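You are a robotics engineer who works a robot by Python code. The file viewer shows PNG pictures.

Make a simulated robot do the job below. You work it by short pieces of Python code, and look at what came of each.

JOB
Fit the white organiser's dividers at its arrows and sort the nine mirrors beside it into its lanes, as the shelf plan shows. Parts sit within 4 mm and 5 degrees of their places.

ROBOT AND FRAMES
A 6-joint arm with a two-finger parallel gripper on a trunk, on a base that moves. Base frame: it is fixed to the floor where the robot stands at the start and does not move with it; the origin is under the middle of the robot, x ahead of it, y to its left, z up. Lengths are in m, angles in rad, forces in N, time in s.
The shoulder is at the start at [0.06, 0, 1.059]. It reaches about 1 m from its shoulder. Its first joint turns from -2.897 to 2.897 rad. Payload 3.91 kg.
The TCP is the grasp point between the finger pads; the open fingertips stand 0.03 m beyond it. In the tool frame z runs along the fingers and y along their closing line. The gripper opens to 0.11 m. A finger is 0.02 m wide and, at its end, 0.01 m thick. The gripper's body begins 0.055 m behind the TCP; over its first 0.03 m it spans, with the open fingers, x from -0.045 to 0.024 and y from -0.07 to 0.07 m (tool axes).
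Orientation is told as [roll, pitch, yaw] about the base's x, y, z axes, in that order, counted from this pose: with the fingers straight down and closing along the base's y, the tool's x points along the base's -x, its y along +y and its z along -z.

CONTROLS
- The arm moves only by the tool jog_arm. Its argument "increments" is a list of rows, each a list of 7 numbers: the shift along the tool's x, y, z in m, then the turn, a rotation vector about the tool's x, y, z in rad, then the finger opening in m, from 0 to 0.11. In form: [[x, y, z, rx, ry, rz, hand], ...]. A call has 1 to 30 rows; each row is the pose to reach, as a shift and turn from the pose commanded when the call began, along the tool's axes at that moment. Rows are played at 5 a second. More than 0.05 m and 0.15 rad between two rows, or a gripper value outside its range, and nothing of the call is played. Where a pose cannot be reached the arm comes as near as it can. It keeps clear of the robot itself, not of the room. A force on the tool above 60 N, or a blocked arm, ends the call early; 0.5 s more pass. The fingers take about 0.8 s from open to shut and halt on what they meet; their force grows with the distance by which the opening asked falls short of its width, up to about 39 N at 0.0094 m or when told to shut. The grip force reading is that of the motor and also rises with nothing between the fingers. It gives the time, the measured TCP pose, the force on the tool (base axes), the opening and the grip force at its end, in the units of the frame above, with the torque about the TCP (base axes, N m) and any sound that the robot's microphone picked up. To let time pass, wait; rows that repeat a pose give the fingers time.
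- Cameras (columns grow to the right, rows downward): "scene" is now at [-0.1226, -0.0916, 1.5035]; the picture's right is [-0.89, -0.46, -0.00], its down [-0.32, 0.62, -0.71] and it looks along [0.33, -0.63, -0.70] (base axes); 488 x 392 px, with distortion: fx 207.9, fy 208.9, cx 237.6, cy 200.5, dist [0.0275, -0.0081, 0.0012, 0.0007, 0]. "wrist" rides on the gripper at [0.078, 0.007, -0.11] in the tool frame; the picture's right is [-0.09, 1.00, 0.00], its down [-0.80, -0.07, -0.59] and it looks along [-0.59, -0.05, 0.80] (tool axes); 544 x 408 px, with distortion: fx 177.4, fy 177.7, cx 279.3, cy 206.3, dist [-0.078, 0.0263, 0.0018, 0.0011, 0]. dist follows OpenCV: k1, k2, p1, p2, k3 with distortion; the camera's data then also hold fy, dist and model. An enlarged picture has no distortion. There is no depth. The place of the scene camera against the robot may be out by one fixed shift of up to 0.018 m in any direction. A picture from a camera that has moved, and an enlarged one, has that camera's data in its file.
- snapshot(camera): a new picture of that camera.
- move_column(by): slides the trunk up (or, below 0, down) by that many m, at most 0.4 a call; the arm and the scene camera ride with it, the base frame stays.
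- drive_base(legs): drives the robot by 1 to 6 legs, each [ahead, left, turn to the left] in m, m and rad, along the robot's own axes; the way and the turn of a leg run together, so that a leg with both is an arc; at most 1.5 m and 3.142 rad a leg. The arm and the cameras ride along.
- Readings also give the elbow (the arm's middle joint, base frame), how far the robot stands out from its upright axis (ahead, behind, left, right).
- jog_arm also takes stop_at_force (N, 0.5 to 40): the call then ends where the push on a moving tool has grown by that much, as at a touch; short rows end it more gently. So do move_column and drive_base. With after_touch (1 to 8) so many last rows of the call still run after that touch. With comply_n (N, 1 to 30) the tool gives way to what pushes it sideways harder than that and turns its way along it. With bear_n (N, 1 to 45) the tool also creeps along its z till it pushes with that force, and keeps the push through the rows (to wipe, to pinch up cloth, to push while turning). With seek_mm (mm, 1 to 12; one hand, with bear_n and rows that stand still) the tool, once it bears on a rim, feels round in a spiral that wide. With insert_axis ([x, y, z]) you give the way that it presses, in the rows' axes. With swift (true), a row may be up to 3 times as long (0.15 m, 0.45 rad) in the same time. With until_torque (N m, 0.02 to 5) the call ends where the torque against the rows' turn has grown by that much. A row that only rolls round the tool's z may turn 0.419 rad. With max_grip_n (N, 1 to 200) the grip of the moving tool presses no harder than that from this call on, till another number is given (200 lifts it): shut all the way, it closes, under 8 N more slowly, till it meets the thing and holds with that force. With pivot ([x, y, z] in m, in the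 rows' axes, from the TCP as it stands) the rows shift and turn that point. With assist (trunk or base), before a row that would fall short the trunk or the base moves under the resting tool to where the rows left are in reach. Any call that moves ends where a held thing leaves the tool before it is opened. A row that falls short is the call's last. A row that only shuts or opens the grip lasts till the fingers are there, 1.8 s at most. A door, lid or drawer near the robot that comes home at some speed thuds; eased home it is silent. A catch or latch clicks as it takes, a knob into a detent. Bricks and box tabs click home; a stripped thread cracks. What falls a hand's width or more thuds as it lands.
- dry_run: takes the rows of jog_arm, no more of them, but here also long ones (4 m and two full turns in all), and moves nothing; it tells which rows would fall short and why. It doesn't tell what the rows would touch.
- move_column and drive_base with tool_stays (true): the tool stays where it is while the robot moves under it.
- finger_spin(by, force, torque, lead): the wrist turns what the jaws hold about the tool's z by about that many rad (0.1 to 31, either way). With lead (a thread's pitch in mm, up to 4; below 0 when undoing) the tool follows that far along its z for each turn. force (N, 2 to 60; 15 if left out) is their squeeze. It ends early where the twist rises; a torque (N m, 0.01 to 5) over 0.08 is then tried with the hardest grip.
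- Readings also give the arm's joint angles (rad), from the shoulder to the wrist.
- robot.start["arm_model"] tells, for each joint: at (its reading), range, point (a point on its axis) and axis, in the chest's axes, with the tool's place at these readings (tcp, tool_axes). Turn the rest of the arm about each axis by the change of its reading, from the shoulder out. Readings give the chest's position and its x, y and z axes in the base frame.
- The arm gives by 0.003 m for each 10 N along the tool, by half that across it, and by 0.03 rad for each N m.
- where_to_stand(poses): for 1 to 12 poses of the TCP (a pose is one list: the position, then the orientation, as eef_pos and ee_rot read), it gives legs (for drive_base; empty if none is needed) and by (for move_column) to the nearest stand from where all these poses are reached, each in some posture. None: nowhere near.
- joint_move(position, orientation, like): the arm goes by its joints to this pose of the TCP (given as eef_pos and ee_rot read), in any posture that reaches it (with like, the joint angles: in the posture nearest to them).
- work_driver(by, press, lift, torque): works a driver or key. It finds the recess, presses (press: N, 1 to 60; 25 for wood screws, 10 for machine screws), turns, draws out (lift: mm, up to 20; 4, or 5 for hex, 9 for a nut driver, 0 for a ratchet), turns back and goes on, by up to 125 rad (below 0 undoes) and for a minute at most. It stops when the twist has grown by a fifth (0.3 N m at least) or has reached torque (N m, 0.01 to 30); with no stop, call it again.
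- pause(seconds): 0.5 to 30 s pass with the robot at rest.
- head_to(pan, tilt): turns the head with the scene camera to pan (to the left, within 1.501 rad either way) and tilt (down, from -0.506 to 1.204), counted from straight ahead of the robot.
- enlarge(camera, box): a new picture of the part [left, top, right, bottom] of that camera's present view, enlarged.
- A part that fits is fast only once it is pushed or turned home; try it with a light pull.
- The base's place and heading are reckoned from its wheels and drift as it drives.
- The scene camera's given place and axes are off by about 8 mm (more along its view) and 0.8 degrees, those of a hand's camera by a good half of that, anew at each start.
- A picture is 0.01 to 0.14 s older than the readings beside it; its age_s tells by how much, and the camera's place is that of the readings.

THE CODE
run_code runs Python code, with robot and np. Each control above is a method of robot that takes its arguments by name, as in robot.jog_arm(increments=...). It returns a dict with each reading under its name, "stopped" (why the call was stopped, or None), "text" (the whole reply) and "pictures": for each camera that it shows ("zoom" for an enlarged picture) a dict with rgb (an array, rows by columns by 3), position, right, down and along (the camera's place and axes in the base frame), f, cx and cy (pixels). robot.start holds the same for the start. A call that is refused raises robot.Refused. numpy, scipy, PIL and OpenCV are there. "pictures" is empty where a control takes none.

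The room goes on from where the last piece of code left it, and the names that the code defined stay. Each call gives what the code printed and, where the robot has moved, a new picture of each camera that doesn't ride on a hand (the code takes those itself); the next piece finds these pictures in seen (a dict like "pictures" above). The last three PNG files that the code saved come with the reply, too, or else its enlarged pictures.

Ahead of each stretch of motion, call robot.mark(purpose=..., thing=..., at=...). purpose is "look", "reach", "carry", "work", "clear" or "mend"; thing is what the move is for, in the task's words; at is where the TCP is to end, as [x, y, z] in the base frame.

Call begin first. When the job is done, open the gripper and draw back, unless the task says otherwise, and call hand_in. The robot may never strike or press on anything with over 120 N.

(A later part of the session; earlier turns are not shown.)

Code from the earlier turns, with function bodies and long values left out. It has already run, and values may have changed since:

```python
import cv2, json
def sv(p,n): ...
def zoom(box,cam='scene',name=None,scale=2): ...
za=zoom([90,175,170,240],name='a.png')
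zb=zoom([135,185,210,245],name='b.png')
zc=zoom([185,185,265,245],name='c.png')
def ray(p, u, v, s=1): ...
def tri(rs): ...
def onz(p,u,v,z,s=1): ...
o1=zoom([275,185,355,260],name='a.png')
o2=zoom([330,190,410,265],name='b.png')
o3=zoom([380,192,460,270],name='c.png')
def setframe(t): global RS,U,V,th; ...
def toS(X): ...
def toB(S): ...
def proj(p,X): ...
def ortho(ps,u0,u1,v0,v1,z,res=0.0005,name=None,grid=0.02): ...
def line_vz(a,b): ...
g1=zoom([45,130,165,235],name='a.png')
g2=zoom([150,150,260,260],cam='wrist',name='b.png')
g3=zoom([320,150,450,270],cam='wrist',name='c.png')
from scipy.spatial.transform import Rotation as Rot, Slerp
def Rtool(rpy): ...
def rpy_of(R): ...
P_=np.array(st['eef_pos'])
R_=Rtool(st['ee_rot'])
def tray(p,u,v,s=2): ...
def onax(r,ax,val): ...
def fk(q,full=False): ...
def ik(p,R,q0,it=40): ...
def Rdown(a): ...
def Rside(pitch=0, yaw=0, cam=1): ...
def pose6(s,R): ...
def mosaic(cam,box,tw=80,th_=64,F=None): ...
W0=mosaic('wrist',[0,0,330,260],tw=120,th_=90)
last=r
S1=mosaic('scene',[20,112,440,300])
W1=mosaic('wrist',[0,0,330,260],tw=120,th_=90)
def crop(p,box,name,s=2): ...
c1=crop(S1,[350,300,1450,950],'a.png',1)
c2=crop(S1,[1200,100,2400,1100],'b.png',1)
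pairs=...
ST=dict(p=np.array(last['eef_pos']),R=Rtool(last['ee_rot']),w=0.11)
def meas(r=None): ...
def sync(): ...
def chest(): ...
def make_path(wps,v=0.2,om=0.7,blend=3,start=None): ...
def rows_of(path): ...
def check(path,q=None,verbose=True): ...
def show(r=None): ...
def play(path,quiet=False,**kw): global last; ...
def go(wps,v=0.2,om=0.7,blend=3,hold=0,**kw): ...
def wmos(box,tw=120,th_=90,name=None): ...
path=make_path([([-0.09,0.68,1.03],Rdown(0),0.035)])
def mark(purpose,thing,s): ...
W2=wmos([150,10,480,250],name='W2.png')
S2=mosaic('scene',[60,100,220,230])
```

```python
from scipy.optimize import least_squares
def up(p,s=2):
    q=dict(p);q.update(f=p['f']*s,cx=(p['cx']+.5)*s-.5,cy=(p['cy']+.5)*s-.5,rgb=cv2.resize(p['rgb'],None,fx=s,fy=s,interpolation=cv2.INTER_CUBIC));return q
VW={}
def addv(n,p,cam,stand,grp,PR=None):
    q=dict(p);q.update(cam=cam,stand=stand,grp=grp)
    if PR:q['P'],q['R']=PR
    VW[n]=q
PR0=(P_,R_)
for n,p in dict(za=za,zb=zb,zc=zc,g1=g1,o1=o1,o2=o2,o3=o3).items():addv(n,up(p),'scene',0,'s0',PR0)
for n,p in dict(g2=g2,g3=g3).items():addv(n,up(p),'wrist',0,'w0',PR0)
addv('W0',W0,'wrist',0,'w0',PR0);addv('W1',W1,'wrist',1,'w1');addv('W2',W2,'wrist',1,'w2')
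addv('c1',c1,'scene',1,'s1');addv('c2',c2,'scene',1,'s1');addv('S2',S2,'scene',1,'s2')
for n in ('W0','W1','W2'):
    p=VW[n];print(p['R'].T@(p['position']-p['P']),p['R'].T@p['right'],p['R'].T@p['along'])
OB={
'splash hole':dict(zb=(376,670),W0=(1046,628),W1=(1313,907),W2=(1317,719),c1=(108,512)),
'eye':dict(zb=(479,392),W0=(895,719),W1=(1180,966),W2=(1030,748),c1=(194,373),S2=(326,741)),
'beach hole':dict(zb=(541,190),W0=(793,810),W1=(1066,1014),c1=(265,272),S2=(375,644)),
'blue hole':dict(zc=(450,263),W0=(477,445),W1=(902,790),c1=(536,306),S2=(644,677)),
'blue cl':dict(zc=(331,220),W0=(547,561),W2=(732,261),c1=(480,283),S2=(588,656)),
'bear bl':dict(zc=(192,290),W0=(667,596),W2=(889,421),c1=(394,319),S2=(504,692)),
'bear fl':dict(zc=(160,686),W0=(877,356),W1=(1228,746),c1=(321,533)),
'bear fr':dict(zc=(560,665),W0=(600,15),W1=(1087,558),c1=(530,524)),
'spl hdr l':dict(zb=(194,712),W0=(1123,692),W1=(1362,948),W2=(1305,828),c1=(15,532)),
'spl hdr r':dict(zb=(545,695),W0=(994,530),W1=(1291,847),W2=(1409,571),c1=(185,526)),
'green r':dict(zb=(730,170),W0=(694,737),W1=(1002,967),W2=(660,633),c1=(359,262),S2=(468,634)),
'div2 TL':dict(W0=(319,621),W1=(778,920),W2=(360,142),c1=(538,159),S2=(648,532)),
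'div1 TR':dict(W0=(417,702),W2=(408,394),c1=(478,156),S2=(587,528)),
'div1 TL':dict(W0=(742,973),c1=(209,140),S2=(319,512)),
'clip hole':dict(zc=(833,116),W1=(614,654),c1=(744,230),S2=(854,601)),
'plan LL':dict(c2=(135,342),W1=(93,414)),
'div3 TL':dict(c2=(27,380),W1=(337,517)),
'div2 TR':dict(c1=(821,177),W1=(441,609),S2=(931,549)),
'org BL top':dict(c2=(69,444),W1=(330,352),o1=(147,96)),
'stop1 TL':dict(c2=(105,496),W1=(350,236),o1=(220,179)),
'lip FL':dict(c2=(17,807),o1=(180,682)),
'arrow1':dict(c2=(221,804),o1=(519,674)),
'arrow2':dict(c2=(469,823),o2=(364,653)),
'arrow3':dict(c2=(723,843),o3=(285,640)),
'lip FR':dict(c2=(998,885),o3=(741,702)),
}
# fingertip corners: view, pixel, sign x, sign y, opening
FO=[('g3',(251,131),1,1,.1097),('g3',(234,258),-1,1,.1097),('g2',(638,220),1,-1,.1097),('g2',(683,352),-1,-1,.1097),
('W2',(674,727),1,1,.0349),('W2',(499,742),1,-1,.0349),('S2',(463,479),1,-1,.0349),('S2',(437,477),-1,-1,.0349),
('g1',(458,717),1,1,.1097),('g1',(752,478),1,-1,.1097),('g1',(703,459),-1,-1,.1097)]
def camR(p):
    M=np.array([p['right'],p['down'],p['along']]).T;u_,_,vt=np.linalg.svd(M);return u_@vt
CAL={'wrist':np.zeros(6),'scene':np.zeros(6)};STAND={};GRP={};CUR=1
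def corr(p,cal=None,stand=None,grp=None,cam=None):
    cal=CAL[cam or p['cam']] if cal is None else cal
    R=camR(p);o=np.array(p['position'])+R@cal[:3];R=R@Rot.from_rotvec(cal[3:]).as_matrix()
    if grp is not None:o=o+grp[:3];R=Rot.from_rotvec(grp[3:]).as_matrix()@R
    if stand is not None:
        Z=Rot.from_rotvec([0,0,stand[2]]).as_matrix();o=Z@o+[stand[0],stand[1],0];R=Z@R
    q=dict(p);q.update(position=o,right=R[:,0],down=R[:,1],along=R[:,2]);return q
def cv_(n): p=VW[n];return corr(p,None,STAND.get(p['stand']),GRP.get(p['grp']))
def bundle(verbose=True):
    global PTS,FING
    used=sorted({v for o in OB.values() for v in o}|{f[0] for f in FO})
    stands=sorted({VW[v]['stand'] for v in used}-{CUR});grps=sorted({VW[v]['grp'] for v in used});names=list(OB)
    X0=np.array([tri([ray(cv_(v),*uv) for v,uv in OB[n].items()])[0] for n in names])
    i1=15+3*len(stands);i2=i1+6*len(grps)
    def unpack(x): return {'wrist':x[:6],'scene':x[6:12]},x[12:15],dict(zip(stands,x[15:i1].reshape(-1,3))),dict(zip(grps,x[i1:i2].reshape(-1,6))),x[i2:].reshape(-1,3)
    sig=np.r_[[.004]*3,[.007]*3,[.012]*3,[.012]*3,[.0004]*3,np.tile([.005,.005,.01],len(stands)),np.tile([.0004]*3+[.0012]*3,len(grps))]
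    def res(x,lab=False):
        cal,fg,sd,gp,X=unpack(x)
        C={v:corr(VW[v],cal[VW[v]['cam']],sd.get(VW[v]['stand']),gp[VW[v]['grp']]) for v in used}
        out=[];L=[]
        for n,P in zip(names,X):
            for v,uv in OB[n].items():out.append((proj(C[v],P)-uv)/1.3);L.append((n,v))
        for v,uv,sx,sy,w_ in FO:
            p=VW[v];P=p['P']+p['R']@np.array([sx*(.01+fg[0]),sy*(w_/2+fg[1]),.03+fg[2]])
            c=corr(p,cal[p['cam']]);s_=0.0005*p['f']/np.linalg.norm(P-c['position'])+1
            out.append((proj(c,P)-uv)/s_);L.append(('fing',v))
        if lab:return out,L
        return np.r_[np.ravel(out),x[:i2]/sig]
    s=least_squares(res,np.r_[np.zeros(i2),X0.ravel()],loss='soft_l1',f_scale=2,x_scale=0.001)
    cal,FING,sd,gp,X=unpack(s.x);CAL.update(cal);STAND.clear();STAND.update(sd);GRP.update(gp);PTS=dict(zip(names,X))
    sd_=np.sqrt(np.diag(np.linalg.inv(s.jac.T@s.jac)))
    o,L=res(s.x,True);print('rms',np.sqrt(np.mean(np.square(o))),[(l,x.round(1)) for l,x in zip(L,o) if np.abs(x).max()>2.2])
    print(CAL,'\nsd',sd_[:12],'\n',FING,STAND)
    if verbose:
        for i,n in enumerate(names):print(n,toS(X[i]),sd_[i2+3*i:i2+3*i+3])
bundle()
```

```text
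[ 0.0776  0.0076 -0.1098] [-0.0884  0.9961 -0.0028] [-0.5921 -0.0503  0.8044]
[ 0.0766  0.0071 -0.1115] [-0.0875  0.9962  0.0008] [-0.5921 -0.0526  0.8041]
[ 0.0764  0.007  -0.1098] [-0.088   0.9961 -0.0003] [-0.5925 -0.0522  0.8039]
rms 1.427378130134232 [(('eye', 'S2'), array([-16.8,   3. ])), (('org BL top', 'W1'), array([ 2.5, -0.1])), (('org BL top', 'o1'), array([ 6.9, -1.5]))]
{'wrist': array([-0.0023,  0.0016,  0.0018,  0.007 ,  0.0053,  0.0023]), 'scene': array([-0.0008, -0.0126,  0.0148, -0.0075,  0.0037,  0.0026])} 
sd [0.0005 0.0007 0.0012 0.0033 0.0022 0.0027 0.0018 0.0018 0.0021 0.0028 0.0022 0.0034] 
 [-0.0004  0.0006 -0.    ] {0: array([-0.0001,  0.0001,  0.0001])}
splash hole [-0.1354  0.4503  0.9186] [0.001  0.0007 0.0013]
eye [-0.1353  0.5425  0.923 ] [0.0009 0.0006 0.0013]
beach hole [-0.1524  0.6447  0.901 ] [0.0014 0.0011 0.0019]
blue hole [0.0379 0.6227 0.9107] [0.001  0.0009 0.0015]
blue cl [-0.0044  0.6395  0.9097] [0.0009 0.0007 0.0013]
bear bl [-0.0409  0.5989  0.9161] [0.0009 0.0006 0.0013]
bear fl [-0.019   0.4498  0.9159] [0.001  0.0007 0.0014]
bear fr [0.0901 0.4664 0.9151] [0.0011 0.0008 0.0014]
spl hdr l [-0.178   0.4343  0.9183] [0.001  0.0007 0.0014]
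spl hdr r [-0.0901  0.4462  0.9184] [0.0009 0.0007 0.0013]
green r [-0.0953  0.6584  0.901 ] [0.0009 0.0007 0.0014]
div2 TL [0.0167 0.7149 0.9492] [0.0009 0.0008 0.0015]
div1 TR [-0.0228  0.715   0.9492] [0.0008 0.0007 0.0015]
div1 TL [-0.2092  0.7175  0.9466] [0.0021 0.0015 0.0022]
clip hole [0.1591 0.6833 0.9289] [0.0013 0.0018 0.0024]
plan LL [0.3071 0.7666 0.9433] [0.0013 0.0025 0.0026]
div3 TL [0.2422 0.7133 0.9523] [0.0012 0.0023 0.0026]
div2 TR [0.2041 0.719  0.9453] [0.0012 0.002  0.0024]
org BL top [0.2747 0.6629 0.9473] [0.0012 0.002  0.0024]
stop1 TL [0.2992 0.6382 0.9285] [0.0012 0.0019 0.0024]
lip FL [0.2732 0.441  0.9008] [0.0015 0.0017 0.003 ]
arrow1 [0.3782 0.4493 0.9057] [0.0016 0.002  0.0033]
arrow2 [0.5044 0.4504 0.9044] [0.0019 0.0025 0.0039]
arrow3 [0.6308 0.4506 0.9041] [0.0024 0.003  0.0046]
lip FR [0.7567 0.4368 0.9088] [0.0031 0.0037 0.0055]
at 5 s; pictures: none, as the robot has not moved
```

```python
del OB['eye']['S2'];del OB['org BL top']['o1']
bundle(False)
w2=cv_('W2');s2=cv_('S2');C1=cv_('c1');C2=cv_('c2')
print('bright line',line_vz(ray(s2,640,428),ray(w2,100,560)))
print('shelf back',line_vz(ray(s2,150,508),ray(w2,250,330)))
print('front edge',line_vz(ray(C1,400,576),ray(w2,1420,448)))
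print('front edge',line_vz(ray(C1,400,576),ray(cv_('W1'),1010,250)))
print('panel top at v=.79',onax([toS(x) for x in ray(s2,640,143)],1,0.79))
for uv in [(392,394),(408,394),(457,738),(469,738),(344,143),(360,142),(315,3),(334,3)]:
    print(uv,toS(onz(w2,*uv,0.949)))
for uv in [(391,326),(407,326),(433,329),(373,235),(388,235),(418,250)]:
    print(uv,toS(onz(w2,*uv,0.937)),toS(onz(w2,*uv,0.900)))
for nm,uv in dict(a=(197,155),b=(218,195),c=(501,170),d=(514,208),e=(523,171),f=(535,211),g=(839,189),h=(842,229),i=(862,191),j=(864,231),clipT=(459,201),clipB=(460,219)).items():
    print(nm,onax([toS(x) for x in ray(C1,*uv)],1,0.715))
```

```text
rms 0.6099250994479698 []
{'wrist': array([-0.0023,  0.0015,  0.0018,  0.0062,  0.0057,  0.0031]), 'scene': array([-0.0009, -0.0124,  0.016 , -0.0078,  0.0031,  0.0039])} 
sd [0.0005 0.0007 0.0012 0.0032 0.0022 0.0027 0.0018 0.0017 0.002  0.0027 0.0022 0.0034] 
 [-0.0004  0.0005 -0.    ] {0: array([-0.0002, -0.0002,  0.0003])}
bright line [0.7708 0.9904]
shelf back [0.7626 0.8998]
front edge [0.4392 0.8967]
front edge [0.435  0.9043]
panel top at v=.79 [0.0444 0.79   1.178 ]
(392, 394) [-0.0225  0.7183  0.949 ]
(408, 394) [-0.0228  0.7149  0.949 ]
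(457, 738) [-0.1037  0.7197  0.949 ]
(469, 738) [-0.104   0.7163  0.949 ]
(344, 143) [0.0166 0.7178 0.949 ]
(360, 142) [0.0165 0.7148 0.949 ]
(315, 3) [0.0339 0.7179 0.949 ]
(334, 3) [0.0336 0.7147 0.949 ]
(391, 326) [-0.0106  0.7182  0.937 ] [-0.0095  0.7258  0.9   ]
(407, 326) [-0.0109  0.7147  0.937 ] [-0.0099  0.7216  0.9   ]
(433, 329) [-0.0119  0.7091  0.937 ] [-0.0111  0.715   0.9   ]
(373, 235) [0.0047 0.7182 0.937 ] [0.0085 0.7258 0.9   ]
(388, 235) [0.0044 0.7151 0.937 ] [0.0082 0.7222 0.9   ]
(418, 250) [0.0015 0.7094 0.937 ] [0.0048 0.7155 0.9   ]
a [-0.2214  0.715   0.9353]
b [-0.2225  0.715   0.8987]
c [-0.0102  0.715   0.9382]
d [-0.0103  0.715   0.9038]
e [0.0048 0.715  0.9385]
f [0.0039 0.715  0.9021]
g [0.2158 0.715  0.9392]
h [0.215 0.715 0.903]
i [0.2308 0.715  0.9387]
j [0.2299 0.715  0.9024]
clipT [-0.0479  0.715   0.9072]
clipB [-0.0522  0.715   0.8899]
at 5 s; pictures: none, as the robot has not moved
```

```python
def rotS(ax,deg): return RS@Rot.from_euler(ax,deg,degrees=True).as_matrix()@RS.T
phi=6;nn=np.array([0,-np.sin(np.radians(phi)),np.cos(np.radians(phi))])
Rg=rotS('x',phi)@Rdown(0);print(toS(Rg[:,2]))
base=np.array([-0.116,0.717,0.905]);G=base+0.056*nn
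mark('reach','left divider',G)
go([(G+0.026*nn,Rg,0.026)],v=0.12)
go([(G,Rg,0.026)],v=0.025,blend=1,stop_at_force=6)
W3=wmos([190,30,370,250],name='a.png')
z=zoom([95,140,175,205],name='b.png')
```

```text
[-0.      0.1045 -0.9945]
t 6.2 S [-0.1174  0.7099  0.9877] err mm [-1.4  1.4  1.1] rot err [-0.002  0.001  0.   ] F [0.4 0.  0.1] T [-0.02 -0.   -0.03] w 0.026 g 0.1 stop None chz 1.0574
t 7.8 S [-0.1156  0.7109  0.9621] err mm [ 0.4 -0.2  1.4] rot err [-0.002  0.001  0.   ] F [ 0.2 -0.3  0.2] T [ 0.    0.01 -0.01] w 0.026 g 0.0 stop None chz 1.0573
at 8 s; pictures: scene, a.png, b.png
```

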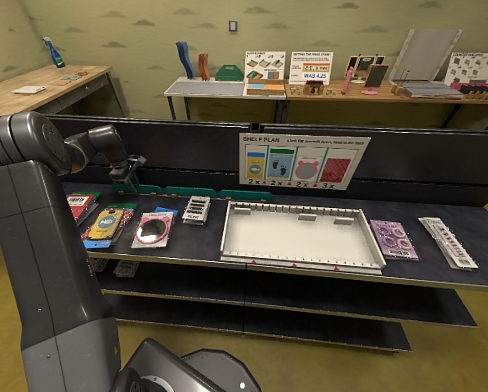

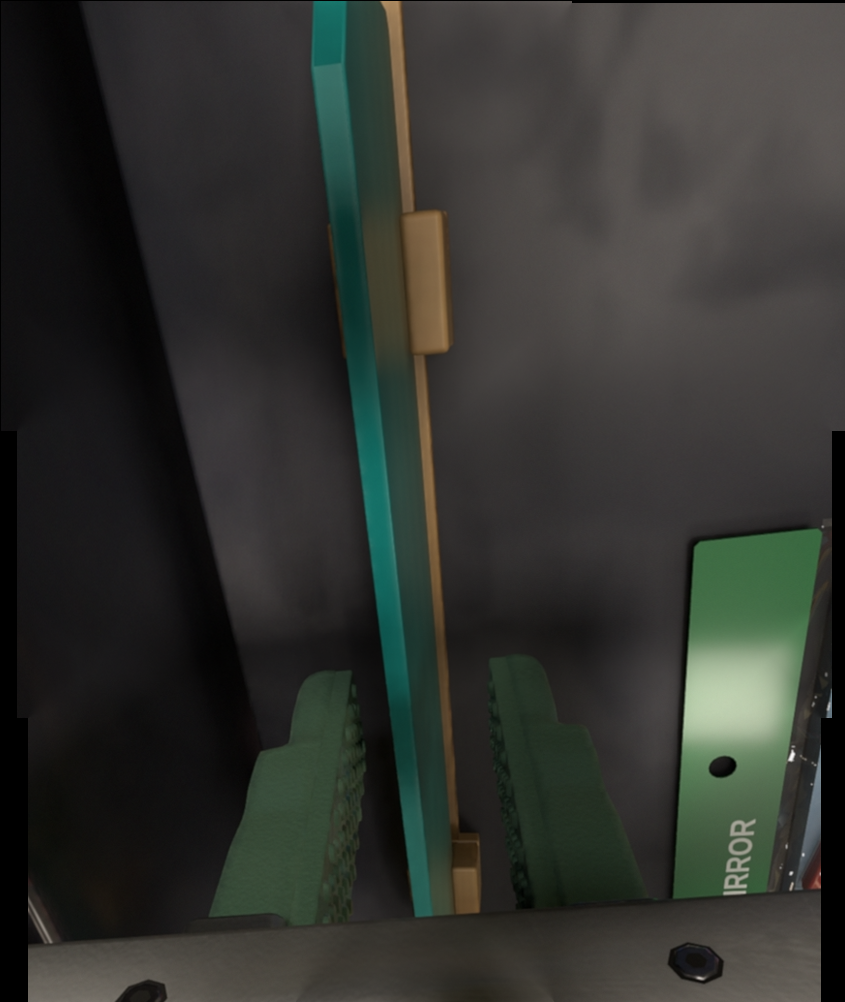

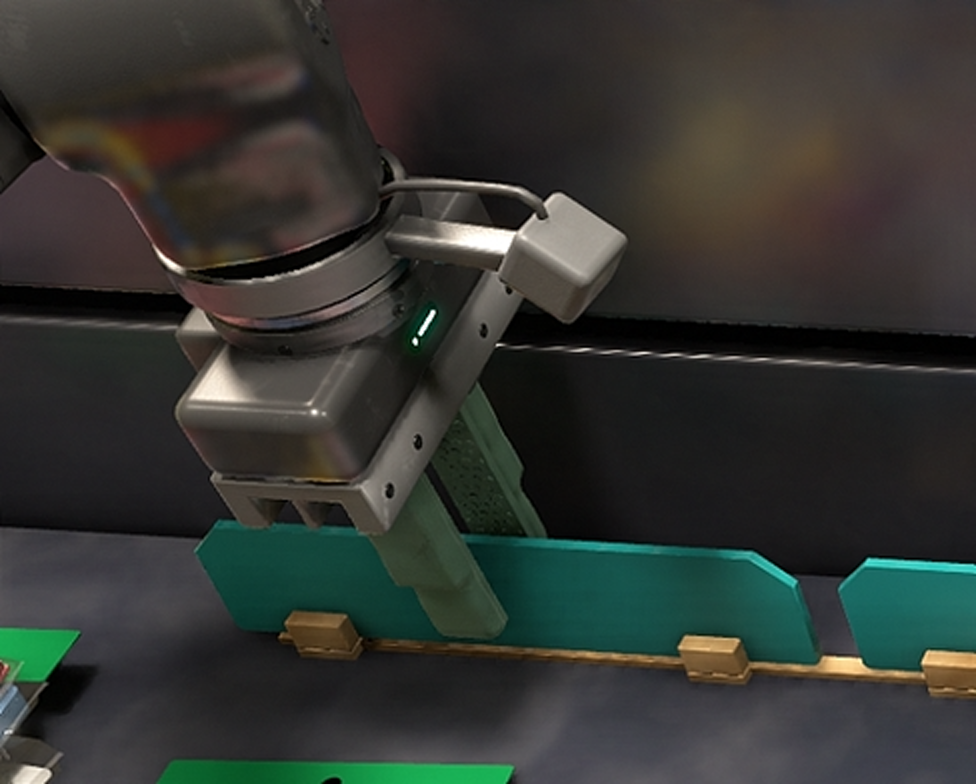

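```python
def grip(w_,n=1,**kw):
    return play([(ST['p'],ST['R'],w_)]*n,**kw)
r=grip(0.0,max_grip_n=20)
print(r['text'])
z=zoom([95,140,175,205],name='b.png')
```

```text
t 9.4 S [-0.1157  0.7104  0.9626] err mm [ 0.3 -0.7  1.9] rot err [-0.002  0.002 -0.002] F [-0.2 -0.   1.1] T [-0.1   0.05 -0.08] w 0.0031 g 28.3 stop None chz 1.0574
clock: 9.4
eef_pos: [0.3813, -0.6105, 0.9626]
ee_rot: [-0.103, -0.002, 0.395]
contact_force: [0.2, 0.1, 1.1]
mean force: [-0.02, -0.08, 0.03]
ft_torque: [0.11, -0.01, -0.08]
width: 0.0031
grasp_force: 28.3
joint angles: [0.668, 1.028, 0.0, 0.86, -0.054, 1.162, -1.037]
elbow: [0.1525, -0.3369, 1.3249]
joints allow a turn about the tool's z of: [4.014, -1.92]
trunk travel left (down, up): [-0.474, 0.066]
robot x, y, heading: [-0.1753, -0.13, 0.011]
stands out: [0.64, 0.28, 0.28, 0.543]
chest position: [-0.176, -0.1306, 1.0574]
chest axes: [[1.0, 0.0089, -0.0013], [-0.0089, 1.0, 0.0017], [0.0014, -0.0016, 1.0]]
head pan, tilt: [-1.089, 0.773]
at 9 s; pictures: scene, b.png
```

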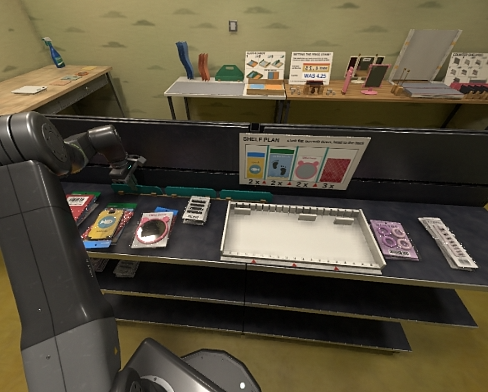

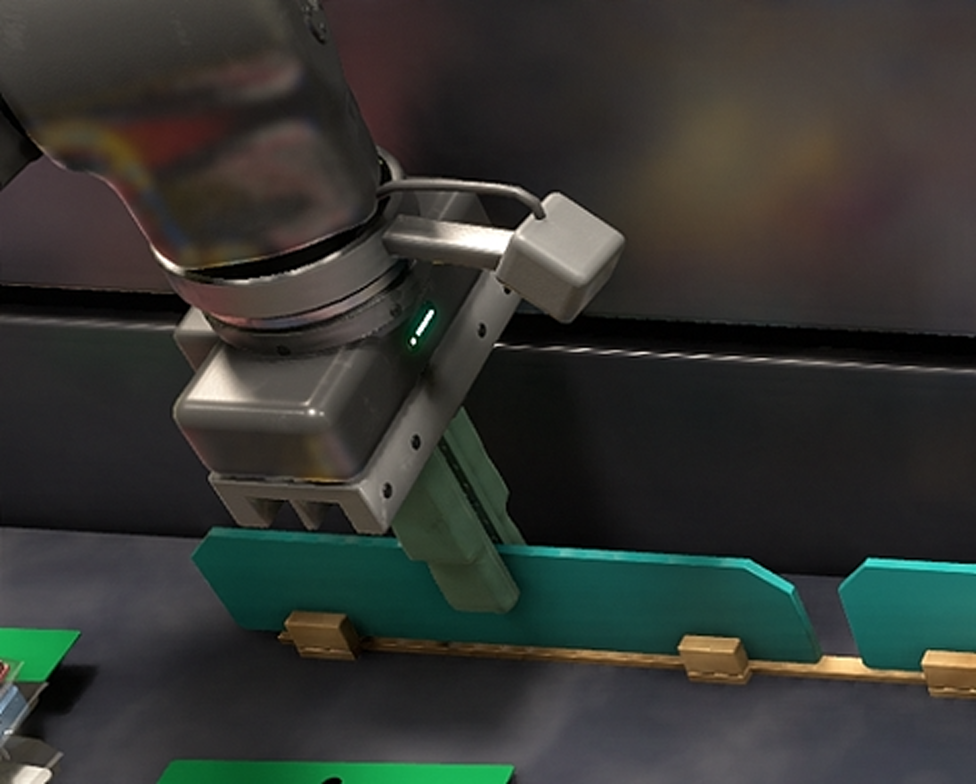

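```python
mark('carry','left divider',[0.378,0.563,0.962])
r=go([(G+0.016*nn,None,0)],v=0.025,blend=1,stop_at_force=12)
if not r['stopped'] and abs(r['contact_force'][2])<2.5:
    z=zoom([95,140,215,215],name='b.png')
```

```text
t 10.6 S [-0.1178  0.7096  0.9778] err mm [-1.8  0.1  1.2] rot err [-0.004  0.003 -0.001] F [ 0.6 -0.7  0.1] T [0.02 0.01 0.01] w 0.0032 g 20.3 stop None chz 1.0573
at 11 s; pictures: scene, b.png
```

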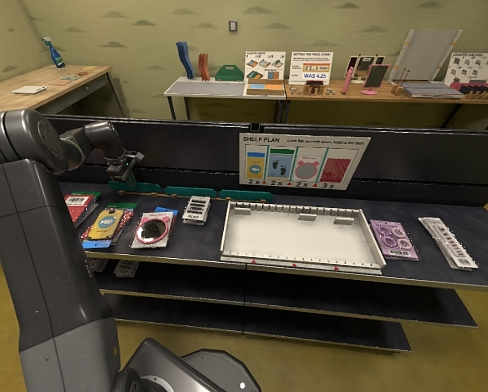

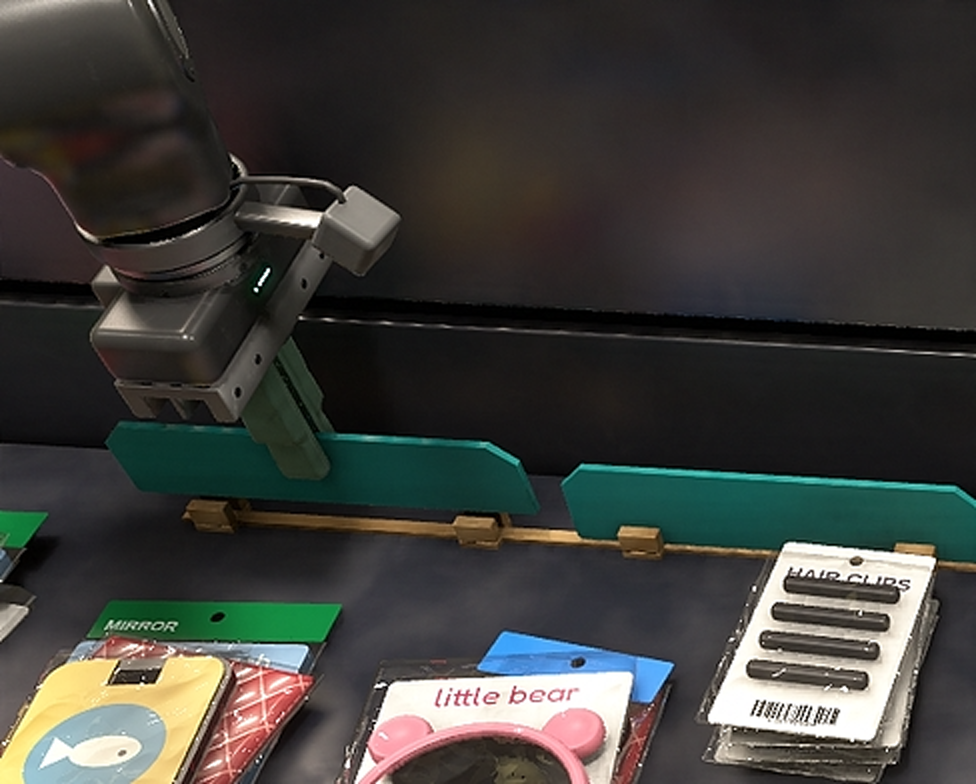

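```python
path=make_path([([-0.116,0.69,1.04],Rg,0,0.14),([0.0,0.62,1.05],Rdown(-15),0),([0.34,0.563,1.04],Rdown(-90),0),([0.378,0.563,1.02],Rdown(-90),0,0.12)],v=0.22)
check(path);play(path)
W4=wmos([60,0,500,250],name='W4.png')
S4=mosaic('scene',[200,170,330,280]);S4['P'],S4['R']=meas();sv(S4,'a.png')
```

```text
rows 19 ik err 0.0001 max dq [0.07 0.06 0.   0.1  0.02 0.03 0.07] 
 qmin [ 0.66  0.6   0.    0.85 -0.06  1.13 -1.04] qmax [ 1.49  1.01  0.    1.4   0.    1.26 -0.26] qend [ 1.49  0.67  0.    1.34  0.    1.13 -0.3 ]
t 15.6 S [0.3752 0.5659 1.02  ] err mm [-2.8  2.9  0. ] rot err [-0.002 -0.002  0.003] F [-0.5  0.6 -0.8] T [ 0.01 -0.    0.  ] w 0.0032 g 19.5 stop None chz 1.0579
at 16 s; pictures: scene, W4.png, a.png
```

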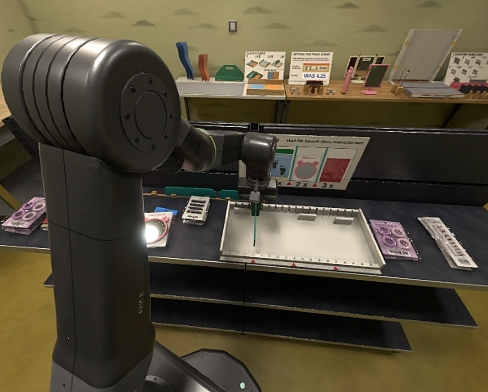

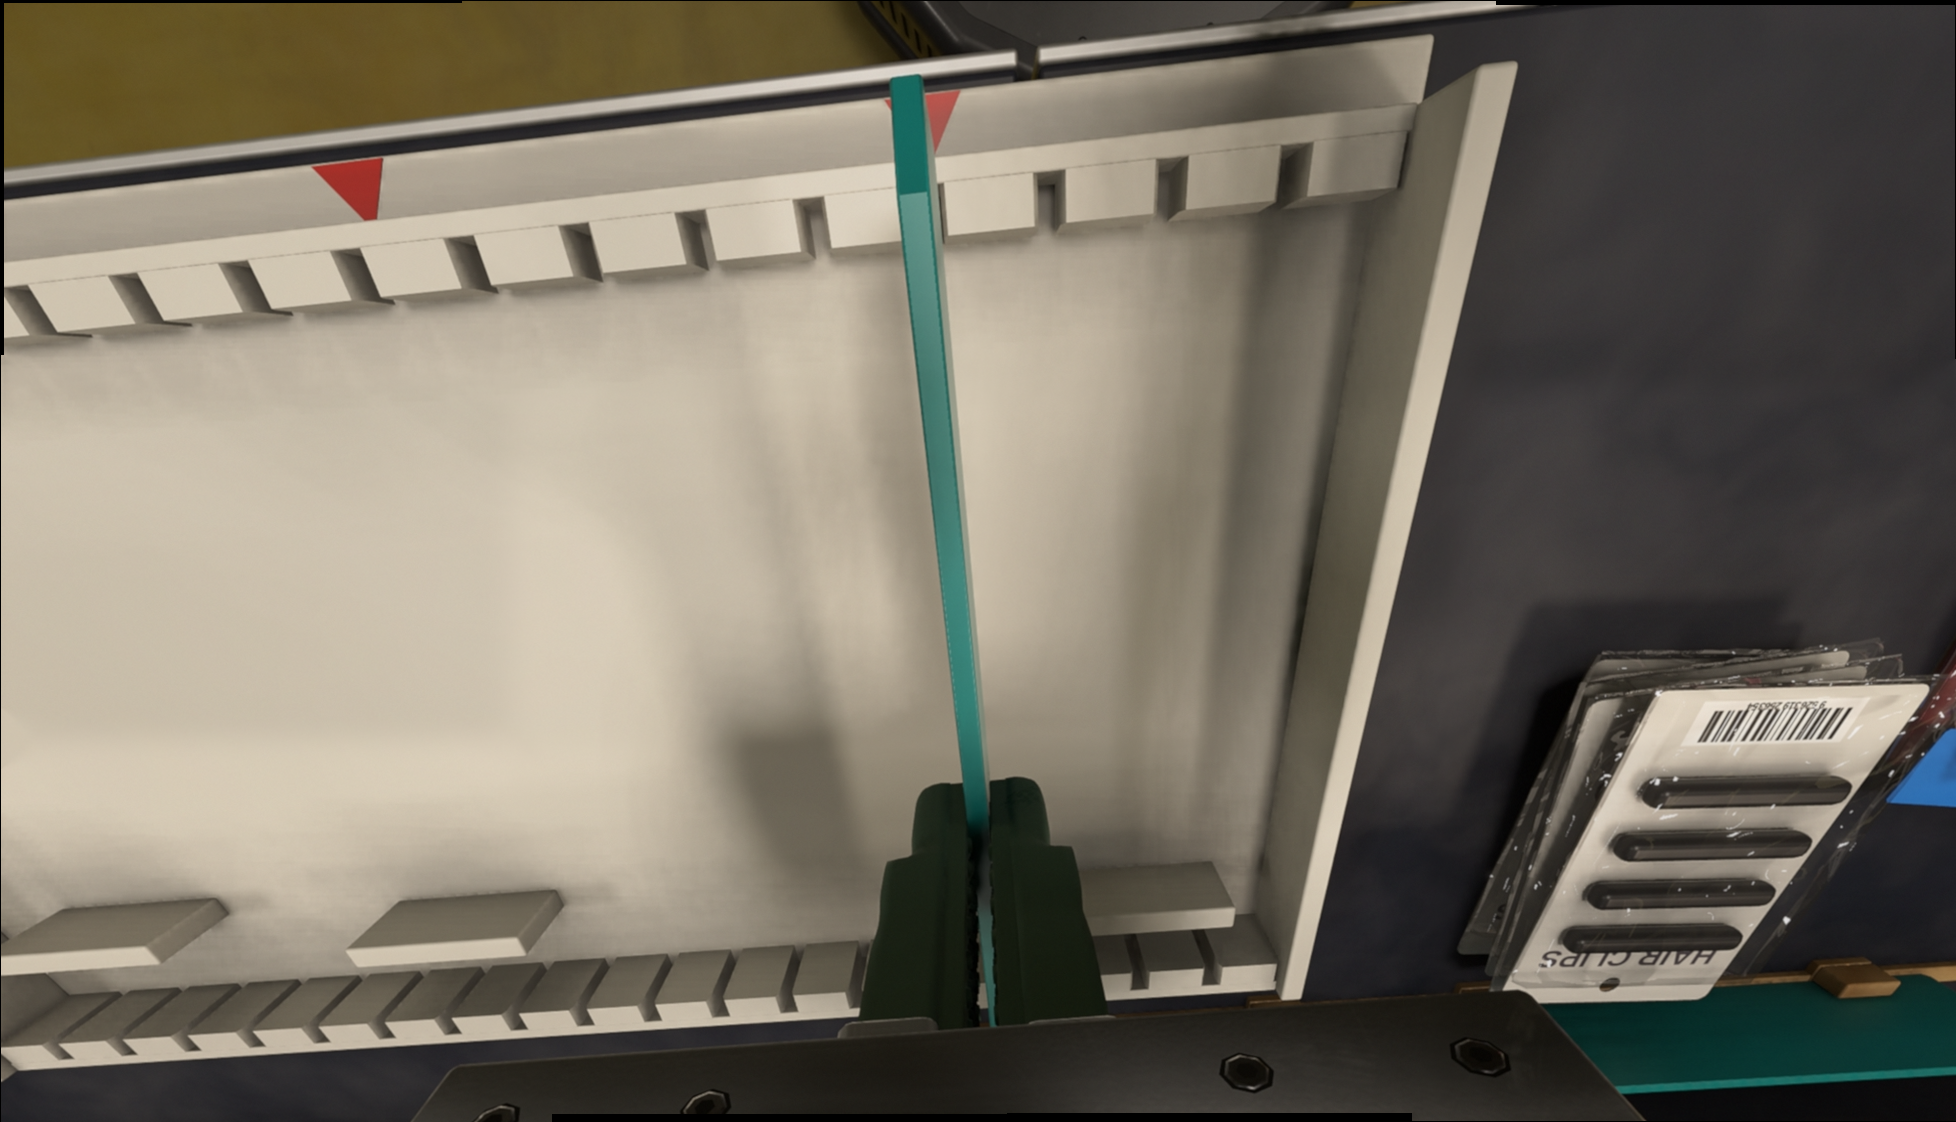

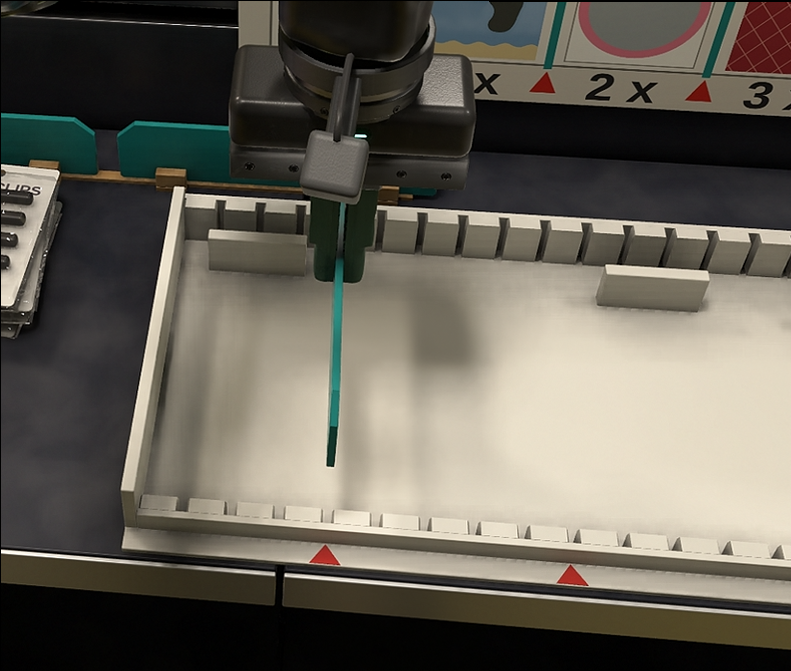

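```python
addv('W4',W4,'wrist',1,'w4');addv('S4',S4,'scene',1,'s4')
OB['lip FL'].update(W4=(1433,35),S4=(122,547));OB['org BL top'].update(W4=(1300,998),S4=(174,187));OB['stop1 TL'].update(W4=(1234,907),S4=(209,238));OB['clip hole'].update(W4=(1609,984))
OB.update({'wall TFO':dict(W4=(1517,61),c2=(16,749),S4=(121,490),o1=(197,585)),'wall TFI':dict(W4=(1481,65),c2=(28,750),S4=(134,491),o1=(217,586)),
'a1L':dict(W4=(961,91),c2=(205,822),S4=(309,563),o1=(498,702)),'a1R':dict(W4=(884,100),c2=(237,824),S4=(341,564),o1=(551,706)),
'a2L':dict(W4=(383,157),c2=(454,842),S4=(556,583),o2=(348,683)),'a2R':dict(W4=(312,166),c2=(487,844),S4=(589,586),o2=(403,687)),
's3TFL':dict(W4=(524,938),c2=(504,532),S4=(606,274),o2=(331,181)),'s3TFR':dict(W4=(347,950),c2=(608,539),S4=(709,280),o2=(508,190)),
's3BFL':dict(W4=(556,890),c2=(497,562),S4=(598,304),o2=(303,236)),'s3BFR':dict(W4=(399,901),c2=(597,569),S4=(698,311),o2=(473,245)),
's4TFL':dict(W4=(146,947),c2=(725,555),o2=(711,216)),'s4BFL':dict(W4=(217,898),c2=(713,586),o2=(670,271))})
bundle()
k1=crop(S4,[110,440,440,590],'a.png',4);k2=crop(S4,[160,170,560,290],'b.png',3);k3=crop(W4,[560,900,1330,1060],'c.png',2)
```

```text
rms 0.5773016555479645 [(('org BL top', 'c2'), array([ 2.7, -1.1])), (('org BL top', 'S4'), array([ 2.6, -0.9]))]
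{'wrist': array([-0.0024,  0.0012,  0.0017,  0.0044,  0.0059,  0.0045]), 'scene': array([-0.0002, -0.0118,  0.0157, -0.0083,  0.0023,  0.0069])} 
sd [0.0004 0.0005 0.001  0.002  0.0017 0.0015 0.0011 0.0014 0.001  0.0021 0.0016 0.0014] 
 [-0.0004  0.0006 -0.    ] {0: array([-0.0004, -0.0004,  0.0005])}
splash hole [-0.1358  0.4502  0.9191] [0.0008 0.0006 0.0012]
eye [-0.1358  0.5423  0.9233] [0.0008 0.0006 0.0012]
beach hole [-0.1528  0.6449  0.9009] [0.0014 0.001  0.0018]
blue hole [0.0375 0.6224 0.9101] [0.0007 0.0008 0.0014]
blue cl [-0.0047  0.6392  0.9094] [0.0007 0.0005 0.0012]
bear bl [-0.0412  0.5987  0.916 ] [0.0007 0.0005 0.0012]
bear fl [-0.0197  0.4495  0.916 ] [0.0007 0.0006 0.0014]
bear fr [0.0894 0.466  0.9147] [0.0006 0.0006 0.0013]
spl hdr l [-0.1785  0.4344  0.919 ] [0.0008 0.0006 0.0013]
spl hdr r [-0.0906  0.446   0.9188] [0.0007 0.0006 0.0012]
green r [-0.0956  0.6583  0.9009] [0.0008 0.0006 0.0013]
div2 TL [0.0167 0.7148 0.9487] [0.0007 0.0006 0.0013]
div1 TR [-0.0229  0.7149  0.9487] [0.0007 0.0006 0.0014]
div1 TL [-0.2095  0.7182  0.9464] [0.0021 0.0015 0.0021]
clip hole [0.1588 0.6834 0.9273] [0.0008 0.0009 0.0015]
plan LL [0.3071 0.7657 0.9421] [0.0008 0.0022 0.0021]
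div3 TL [0.2421 0.7126 0.9513] [0.0009 0.002  0.0022]
div2 TR [0.2041 0.7185 0.9442] [0.001  0.0017 0.0021]
org BL top [0.2765 0.6657 0.9427] [0.0007 0.001  0.0015]
stop1 TL [0.2984 0.6364 0.9283] [0.0006 0.0009 0.0015]
lip FL [0.2723 0.4399 0.9001] [0.0006 0.0006 0.0013]
arrow1 [0.3774 0.4493 0.9027] [0.0006 0.0017 0.0025]
arrow2 [0.5041 0.4505 0.9002] [0.0009 0.002  0.0026]
arrow3 [0.6313 0.4511 0.8986] [0.0013 0.0023 0.0028]
lip FR [0.7586 0.4376 0.9018] [0.0019 0.0027 0.003 ]
wall TFO [0.2724 0.4518 0.9362] [0.0006 0.0005 0.0012]
wall TFI [0.2786 0.4518 0.9363] [0.0006 0.0005 0.0012]
a1L [0.3696 0.4396 0.9008] [0.0006 0.0006 0.0013]
a1R [0.3859 0.4396 0.9011] [0.0006 0.0006 0.0013]
a2L [0.4953 0.4388 0.9011] [0.0007 0.0008 0.0013]
a2R [0.5117 0.4388 0.9009] [0.0007 0.0008 0.0013]
s3TFL [0.5377 0.628  0.9278] [0.0008 0.0016 0.0019]
s3TFR [0.5967 0.6253 0.9307] [0.0009 0.0015 0.0017]
s3BFL [0.5381 0.6264 0.9008] [0.0008 0.0017 0.002 ]
s3BFR [0.5973 0.6255 0.9015] [0.0009 0.0016 0.0018]
s4TFL [0.6621 0.6176 0.9312] [0.0011 0.0015 0.0016]
s4BFL [0.6637 0.6186 0.9009] [0.0011 0.0016 0.0018]
at 16 s; pictures: a.png, b.png, c.png
```

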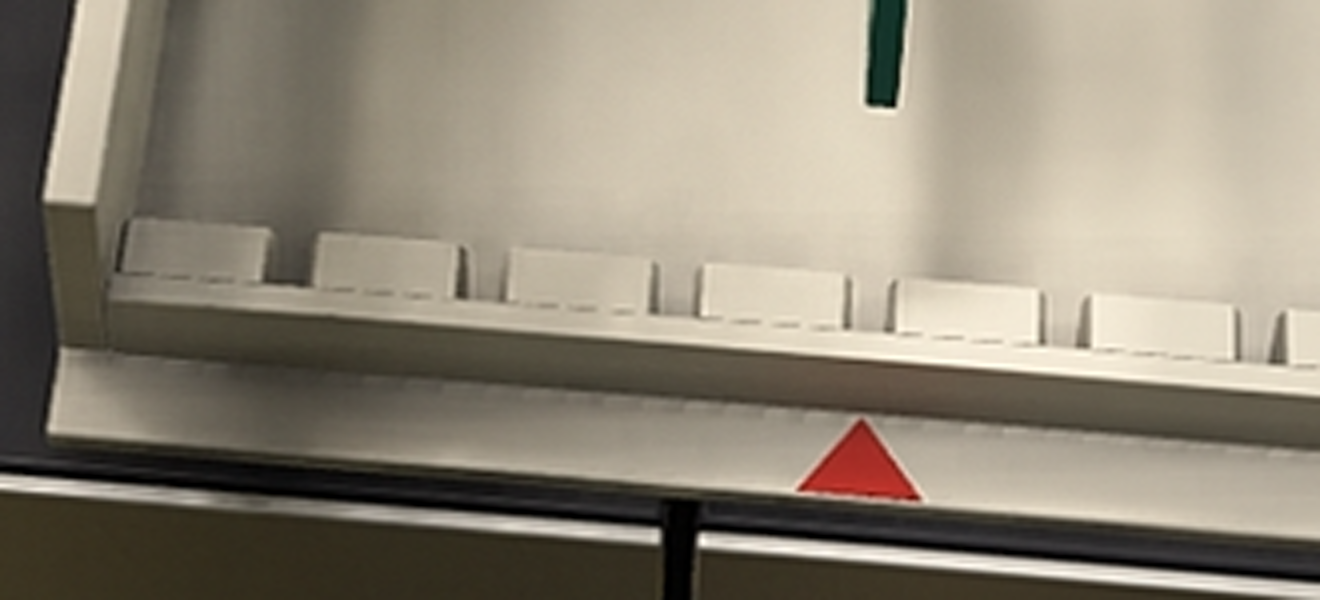

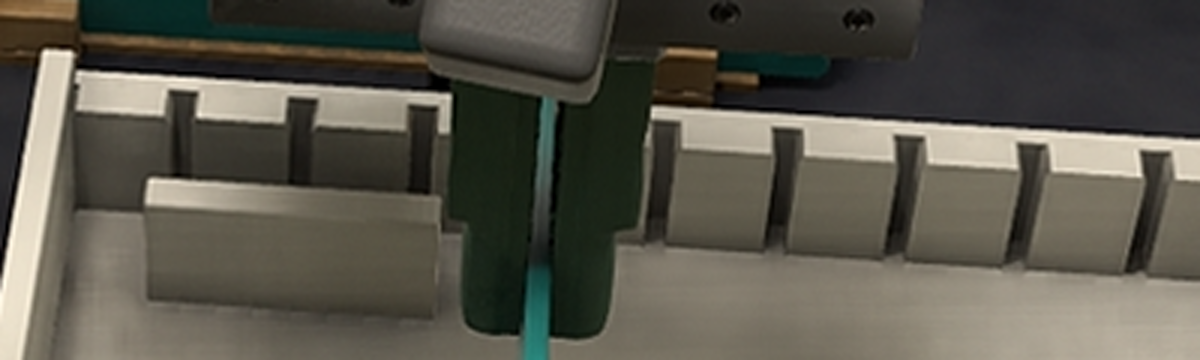

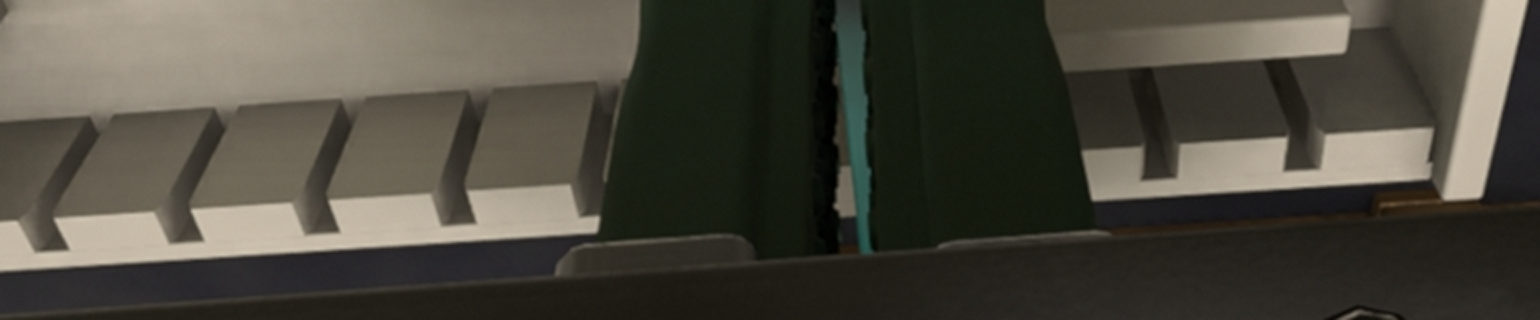

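```python
del OB['org BL top']['W4']
addv('k1',k1,'scene',1,'s4');addv('k2',k2,'scene',1,'s4');addv('k3',k3,'wrist',1,'w4')
OB.update({'b1':dict(k3=(1299,168),k2=(182,91)),'b2':dict(k3=(1157,178),k2=(304,99)),'b7':dict(k3=(457,223),k2=(910,136)),'b8':dict(k3=(320,231),k2=(1032,144)),'b9':dict(k3=(186,241),k2=(1156,152)),
'f1':dict(W4=(1297,144),k1=(286,283)),'f2':dict(W4=(1173,157),k1=(480,298)),'f3':dict(W4=(1051,171),k1=(675,313)),'f5':dict(W4=(810,198),k1=(1064,345)),'f6':dict(W4=(691,211),k1=(1260,361)),
'dtop':dict(W4=(913,193),S4=(335,391)),'dend':dict(W4=(906.5,75.5),S4=(332,426))})
FO+=[('W4',(990,780),1,1,.0032),('W4',(962,783),1,-1,.0032)]
bundle(False)
for n in ['b1','b2','b7','b8','b9','f1','f2','f3','f5','f6','dtop','dend','org BL top','wall TFO','a1L','a2L','lip FL','lip FR']:print(n,toS(PTS[n]))
w4=cv_('W4');s4=cv_('S4')
P,R=meas()
print('in tool',R.T@(PTS['dtop']-P),R.T@(PTS['dend']-P),GRP['w4'],R.T@(W4['position']-P))
print('div bottom',onax([toS(x) for x in ray(s4,330.5,466)],1,toS(PTS['dend'])[1]))
zt=PTS['dtop'][2]
for uv in [(913,193),(944,520),(967,750),(977,830)]:print(toS(onz(w4,*uv,zt)))
for uv in [(335,391),(339.3,260)]:print(toS(onz(s4,*uv,zt)))
print(toS(onz(cv_('k2'),550,100,zt)))
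for uv in [(458,236),(344,249),(231,262),(120,274),(931,156),(945,237),(1058,222)]:print(toS(onz(w4,*uv,PTS['f3'][2])))
```

```text
rms 0.5627226040456198 [(('fing', 'W4'), array([3. , 1.5]))]
{'wrist': array([-0.002 ,  0.0015,  0.0017,  0.0049,  0.0052,  0.0046]), 'scene': array([-0.0003, -0.0118,  0.0158, -0.008 ,  0.0022,  0.0064])} 
sd [0.0004 0.0005 0.001  0.0019 0.0016 0.0015 0.0011 0.0013 0.001  0.002  0.0016 0.0014] 
 [-0.0003  0.0006 -0.    ] {0: array([-0.0002, -0.0004,  0.0004])}
b1 [0.3022 0.6723 0.9257]
b2 [0.3281 0.6711 0.9269]
b7 [0.4533 0.6633 0.9347]
b8 [0.478  0.6631 0.9347]
b9 [0.5035 0.6644 0.9333]
f1 [0.3019 0.4559 0.9148]
f2 [0.3272 0.4557 0.9152]
f3 [0.3524 0.4556 0.9154]
f5 [0.4025 0.4553 0.9152]
f6 [0.4276 0.4551 0.9153]
dtop [0.3766 0.4703 1.008 ]
dend [0.3764 0.4584 0.9966]
org BL top [0.2748 0.6621 0.9467]
wall TFO [0.2722 0.4521 0.9363]
a1L [0.3694 0.4398 0.901 ]
a2L [0.495  0.4389 0.9015]
lip FL [0.2721 0.4402 0.9001]
lip FR [0.7578 0.4375 0.9026]
in tool [ 0.0956 -0.001   0.0122] [ 0.1075 -0.0008  0.0236] [ 0.     -0.0001  0.     -0.0002  0.0002  0.    ] [ 0.0796  0.0065 -0.1107]
div bottom [0.3769 0.4584 0.9627]
[0.3766 0.4703 1.008 ]
[0.3769 0.5048 1.008 ]
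[0.377  0.5404 1.008 ]
[0.3766 0.5562 1.008 ]
[0.3763 0.4703 1.008 ]
[0.376  0.5535 1.008 ]
[0.3769 0.5951 1.008 ]
[0.4782 0.4546 0.9154]
[0.5035 0.4545 0.9154]
[0.5289 0.4544 0.9154]
[0.5542 0.4542 0.9154]
[0.3765 0.4513 0.9154]
[0.375  0.4637 0.9154]
[0.3509 0.4634 0.9154]
at 16 s; pictures: none, as the robot has not moved
```

```python
OB['org BL top'].update(W1=(349,370),W4=(1300,998))
bundle(False)
for n in ['org BL top','wall TFO','stop1 TL','f3','f5','dend','a1L']:print(n,toS(PTS[n]))
K2=cv_('k2');K3=cv_('k3')
def sray(p,*uv):return [toS(x) for x in ray(p,*uv)]
for b_,t_,e_ in [((667,245),(679,149),(667,121)),((788,254),(801,157),(788,128)),((1029,270),(1045,173),(1032,144))]:
    B=onax(sray(K2,*b_),2,0.901);T=onax(sray(K2,*t_),1,B[1]);E=onax(sray(K2,*e_),2,T[2]);print(B,T,E)
for b_,t_,e_ in [((469,90),(434,192),(457,223)),((341,99),(297,202),(320,231))]:
    B=onax(sray(K3,*b_),2,0.901);T=onax(sray(K3,*t_),1,B[1]);E=onax(sray(K3,*e_),2,T[2]);print(B,T,E)
for z_ in (0.929,0.931):
  print([onax(sray(K3,*uv),2,z_)[:2] for uv in [(1299,168),(1157,178),(457,223),(320,231),(186,241),(51,250)]])
  print([onax(sray(K2,*uv),2,z_)[:2] for uv in [(182,91),(304,99),(424,106),(667,121),(788,128),(910,136),(1032,144),(1156,152)]])
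print(toS(meas()[1][:,0]),toS(ST['p']),toS(ST['R'][:,0]))
```

```text
rms 0.5527205926567375 [(('fing', 'W4'), array([3. , 1.5]))]
{'wrist': array([-0.002 ,  0.0016,  0.0016,  0.0052,  0.0053,  0.0042]), 'scene': array([-0.0002, -0.0117,  0.0158, -0.0079,  0.0021,  0.0063])} 
sd [0.0004 0.0005 0.001  0.0019 0.0016 0.0015 0.0011 0.0013 0.001  0.002  0.0016 0.0014] 
 [-0.0003  0.0006 -0.    ] {0: array([-0.0003, -0.0004,  0.0004])}
org BL top [0.2734 0.6716 0.9362]
wall TFO [0.2723 0.4519 0.9364]
stop1 TL [0.2983 0.6363 0.9288]
f3 [0.3524 0.4555 0.9155]
f5 [0.4026 0.4552 0.9153]
dend [0.3765 0.4583 0.9967]
a1L [0.3695 0.4397 0.9012]
[0.4063 0.6597 0.901 ] [0.4064 0.6597 0.9304] [0.4039 0.6675 0.9304]
[0.4317 0.6593 0.901 ] [0.4314 0.6593 0.9307] [0.4289 0.6674 0.9307]
[0.4821 0.659  0.901 ] [0.481  0.659  0.9306] [0.4789 0.667  0.9306]
[0.4568 0.6593 0.901 ] [0.4573 0.6593 0.9307] [0.455  0.667  0.9307]
[0.4822 0.6592 0.901 ] [0.4822 0.6592 0.9309] [0.4801 0.6665 0.9309]
[array([0.3033, 0.6691]), array([0.3285, 0.6692]), array([0.4557, 0.6685]), array([0.4811, 0.6681]), array([0.5064, 0.6683]), array([0.532 , 0.6683])]
[array([0.3025, 0.6692]), array([0.3282, 0.669 ]), array([0.3534, 0.6691]), array([0.404 , 0.6689]), array([0.4291, 0.669 ]), array([0.4542, 0.6688]), array([0.4792, 0.6686]), array([0.5046, 0.6684])]
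[array([0.304 , 0.6673]), array([0.3289, 0.6674]), array([0.4548, 0.6667]), array([0.48  , 0.6664]), array([0.5051, 0.6666]), array([0.5304, 0.6665])]
[array([0.3027, 0.6673]), array([0.3283, 0.6671]), array([0.3534, 0.6671]), array([0.4039, 0.667 ]), array([0.4288, 0.667 ]), array([0.4539, 0.6668]), array([0.4788, 0.6666]), array([0.5041, 0.6665])]
[ 0.0029 -1.      0.002 ] [0.378 0.563 1.02 ] [-0. -1.  0.]
at 16 s; pictures: none, as the robot has not moved
```

```python
def teal_edges(p,rows,x0,x1):
    im=p['rgb'].astype(float);out=[]
    for y in rows:
        s=(im[y-1:y+2,x0:x1,1]-im[y-1:y+2,x0:x1,0]).mean(0)
        thr=(np.median(s[:5])+s.max())/2
        i=np.where(s>thr)[0];a,b=i[0],i[-1]
        if a==0 or b>=len(s)-1:continue
        out.append((y,x0+a-(s[a]-thr)/(s[a]-s[a-1]),x0+b+(s[b]-thr)/(s[b]-s[b+1])))
    return np.array(out)
w4=cv_('W4');s4=cv_('S4')
e=teal_edges(w4,range(205,770,15),870,1020)
pts=np.array([toS(onz(w4,a,y,1.008)) for y,a,b in e]);k=np.polyfit(pts[:,1]-0.4583,pts[:,0],1);print(k,np.std(pts[:,0]-np.polyval(k,pts[:,1]-0.4583)))
e=teal_edges(s4,range(290,388,5),315,360)
pts=np.array([toS(onz(s4,b,y,1.008)) for y,a,b in e]);k=np.polyfit(pts[:,1]-0.4583,pts[:,0],1);print(k,np.std(pts[:,0]-np.polyval(k,pts[:,1]-0.4583)))
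C1=cv_('c1')
for nm,uv in dict(e=(523,171),f=(535,211),g=(839,189),h=(842,229),i=(862,191),j=(864,231)).items():
    print(nm,onax(sray(C1,*uv),1,0.715))
```

```text
[-0.0043  0.3786] 1.3331797312806086e-05
[-0.0044  0.3783] 2.3073633740427995e-05
e [0.0046 0.715  0.9383]
f [0.0036 0.715  0.9019]
g [0.2157 0.715  0.9384]
h [0.2149 0.715  0.9021]
i [0.2307 0.715  0.9378]
j [0.2297 0.715  0.9014]
at 16 s; pictures: none, as the robot has not moved
```

```python
def cmd(): return toS(ST['p'])
Ri=rotS('z',-np.degrees(0.0101))@ST['R']
go([(cmd()+[0.0018,-0.0023,-0.028],Ri,0)],v=0.06)
W5=wmos([200,0,400,120],tw=100,th_=75,name='a.png')
S5=mosaic('scene',[215,205,295,269]);crop(S5,[0,0,488,392],'b.png',2)
w5=corr(W5);s5=corr(S5)
```

```text
t 16.7 S [0.3776 0.5623 0.9929] err mm [-2.2  1.6  0.9] rot err [-0.002  0.     0.004] F [ 0.1 -0.4 -0.9] T [ 0.01 -0.01 -0.01] w 0.0032 g 19.6 stop None chz 1.0579
at 17 s; pictures: scene, a.png, b.png
```

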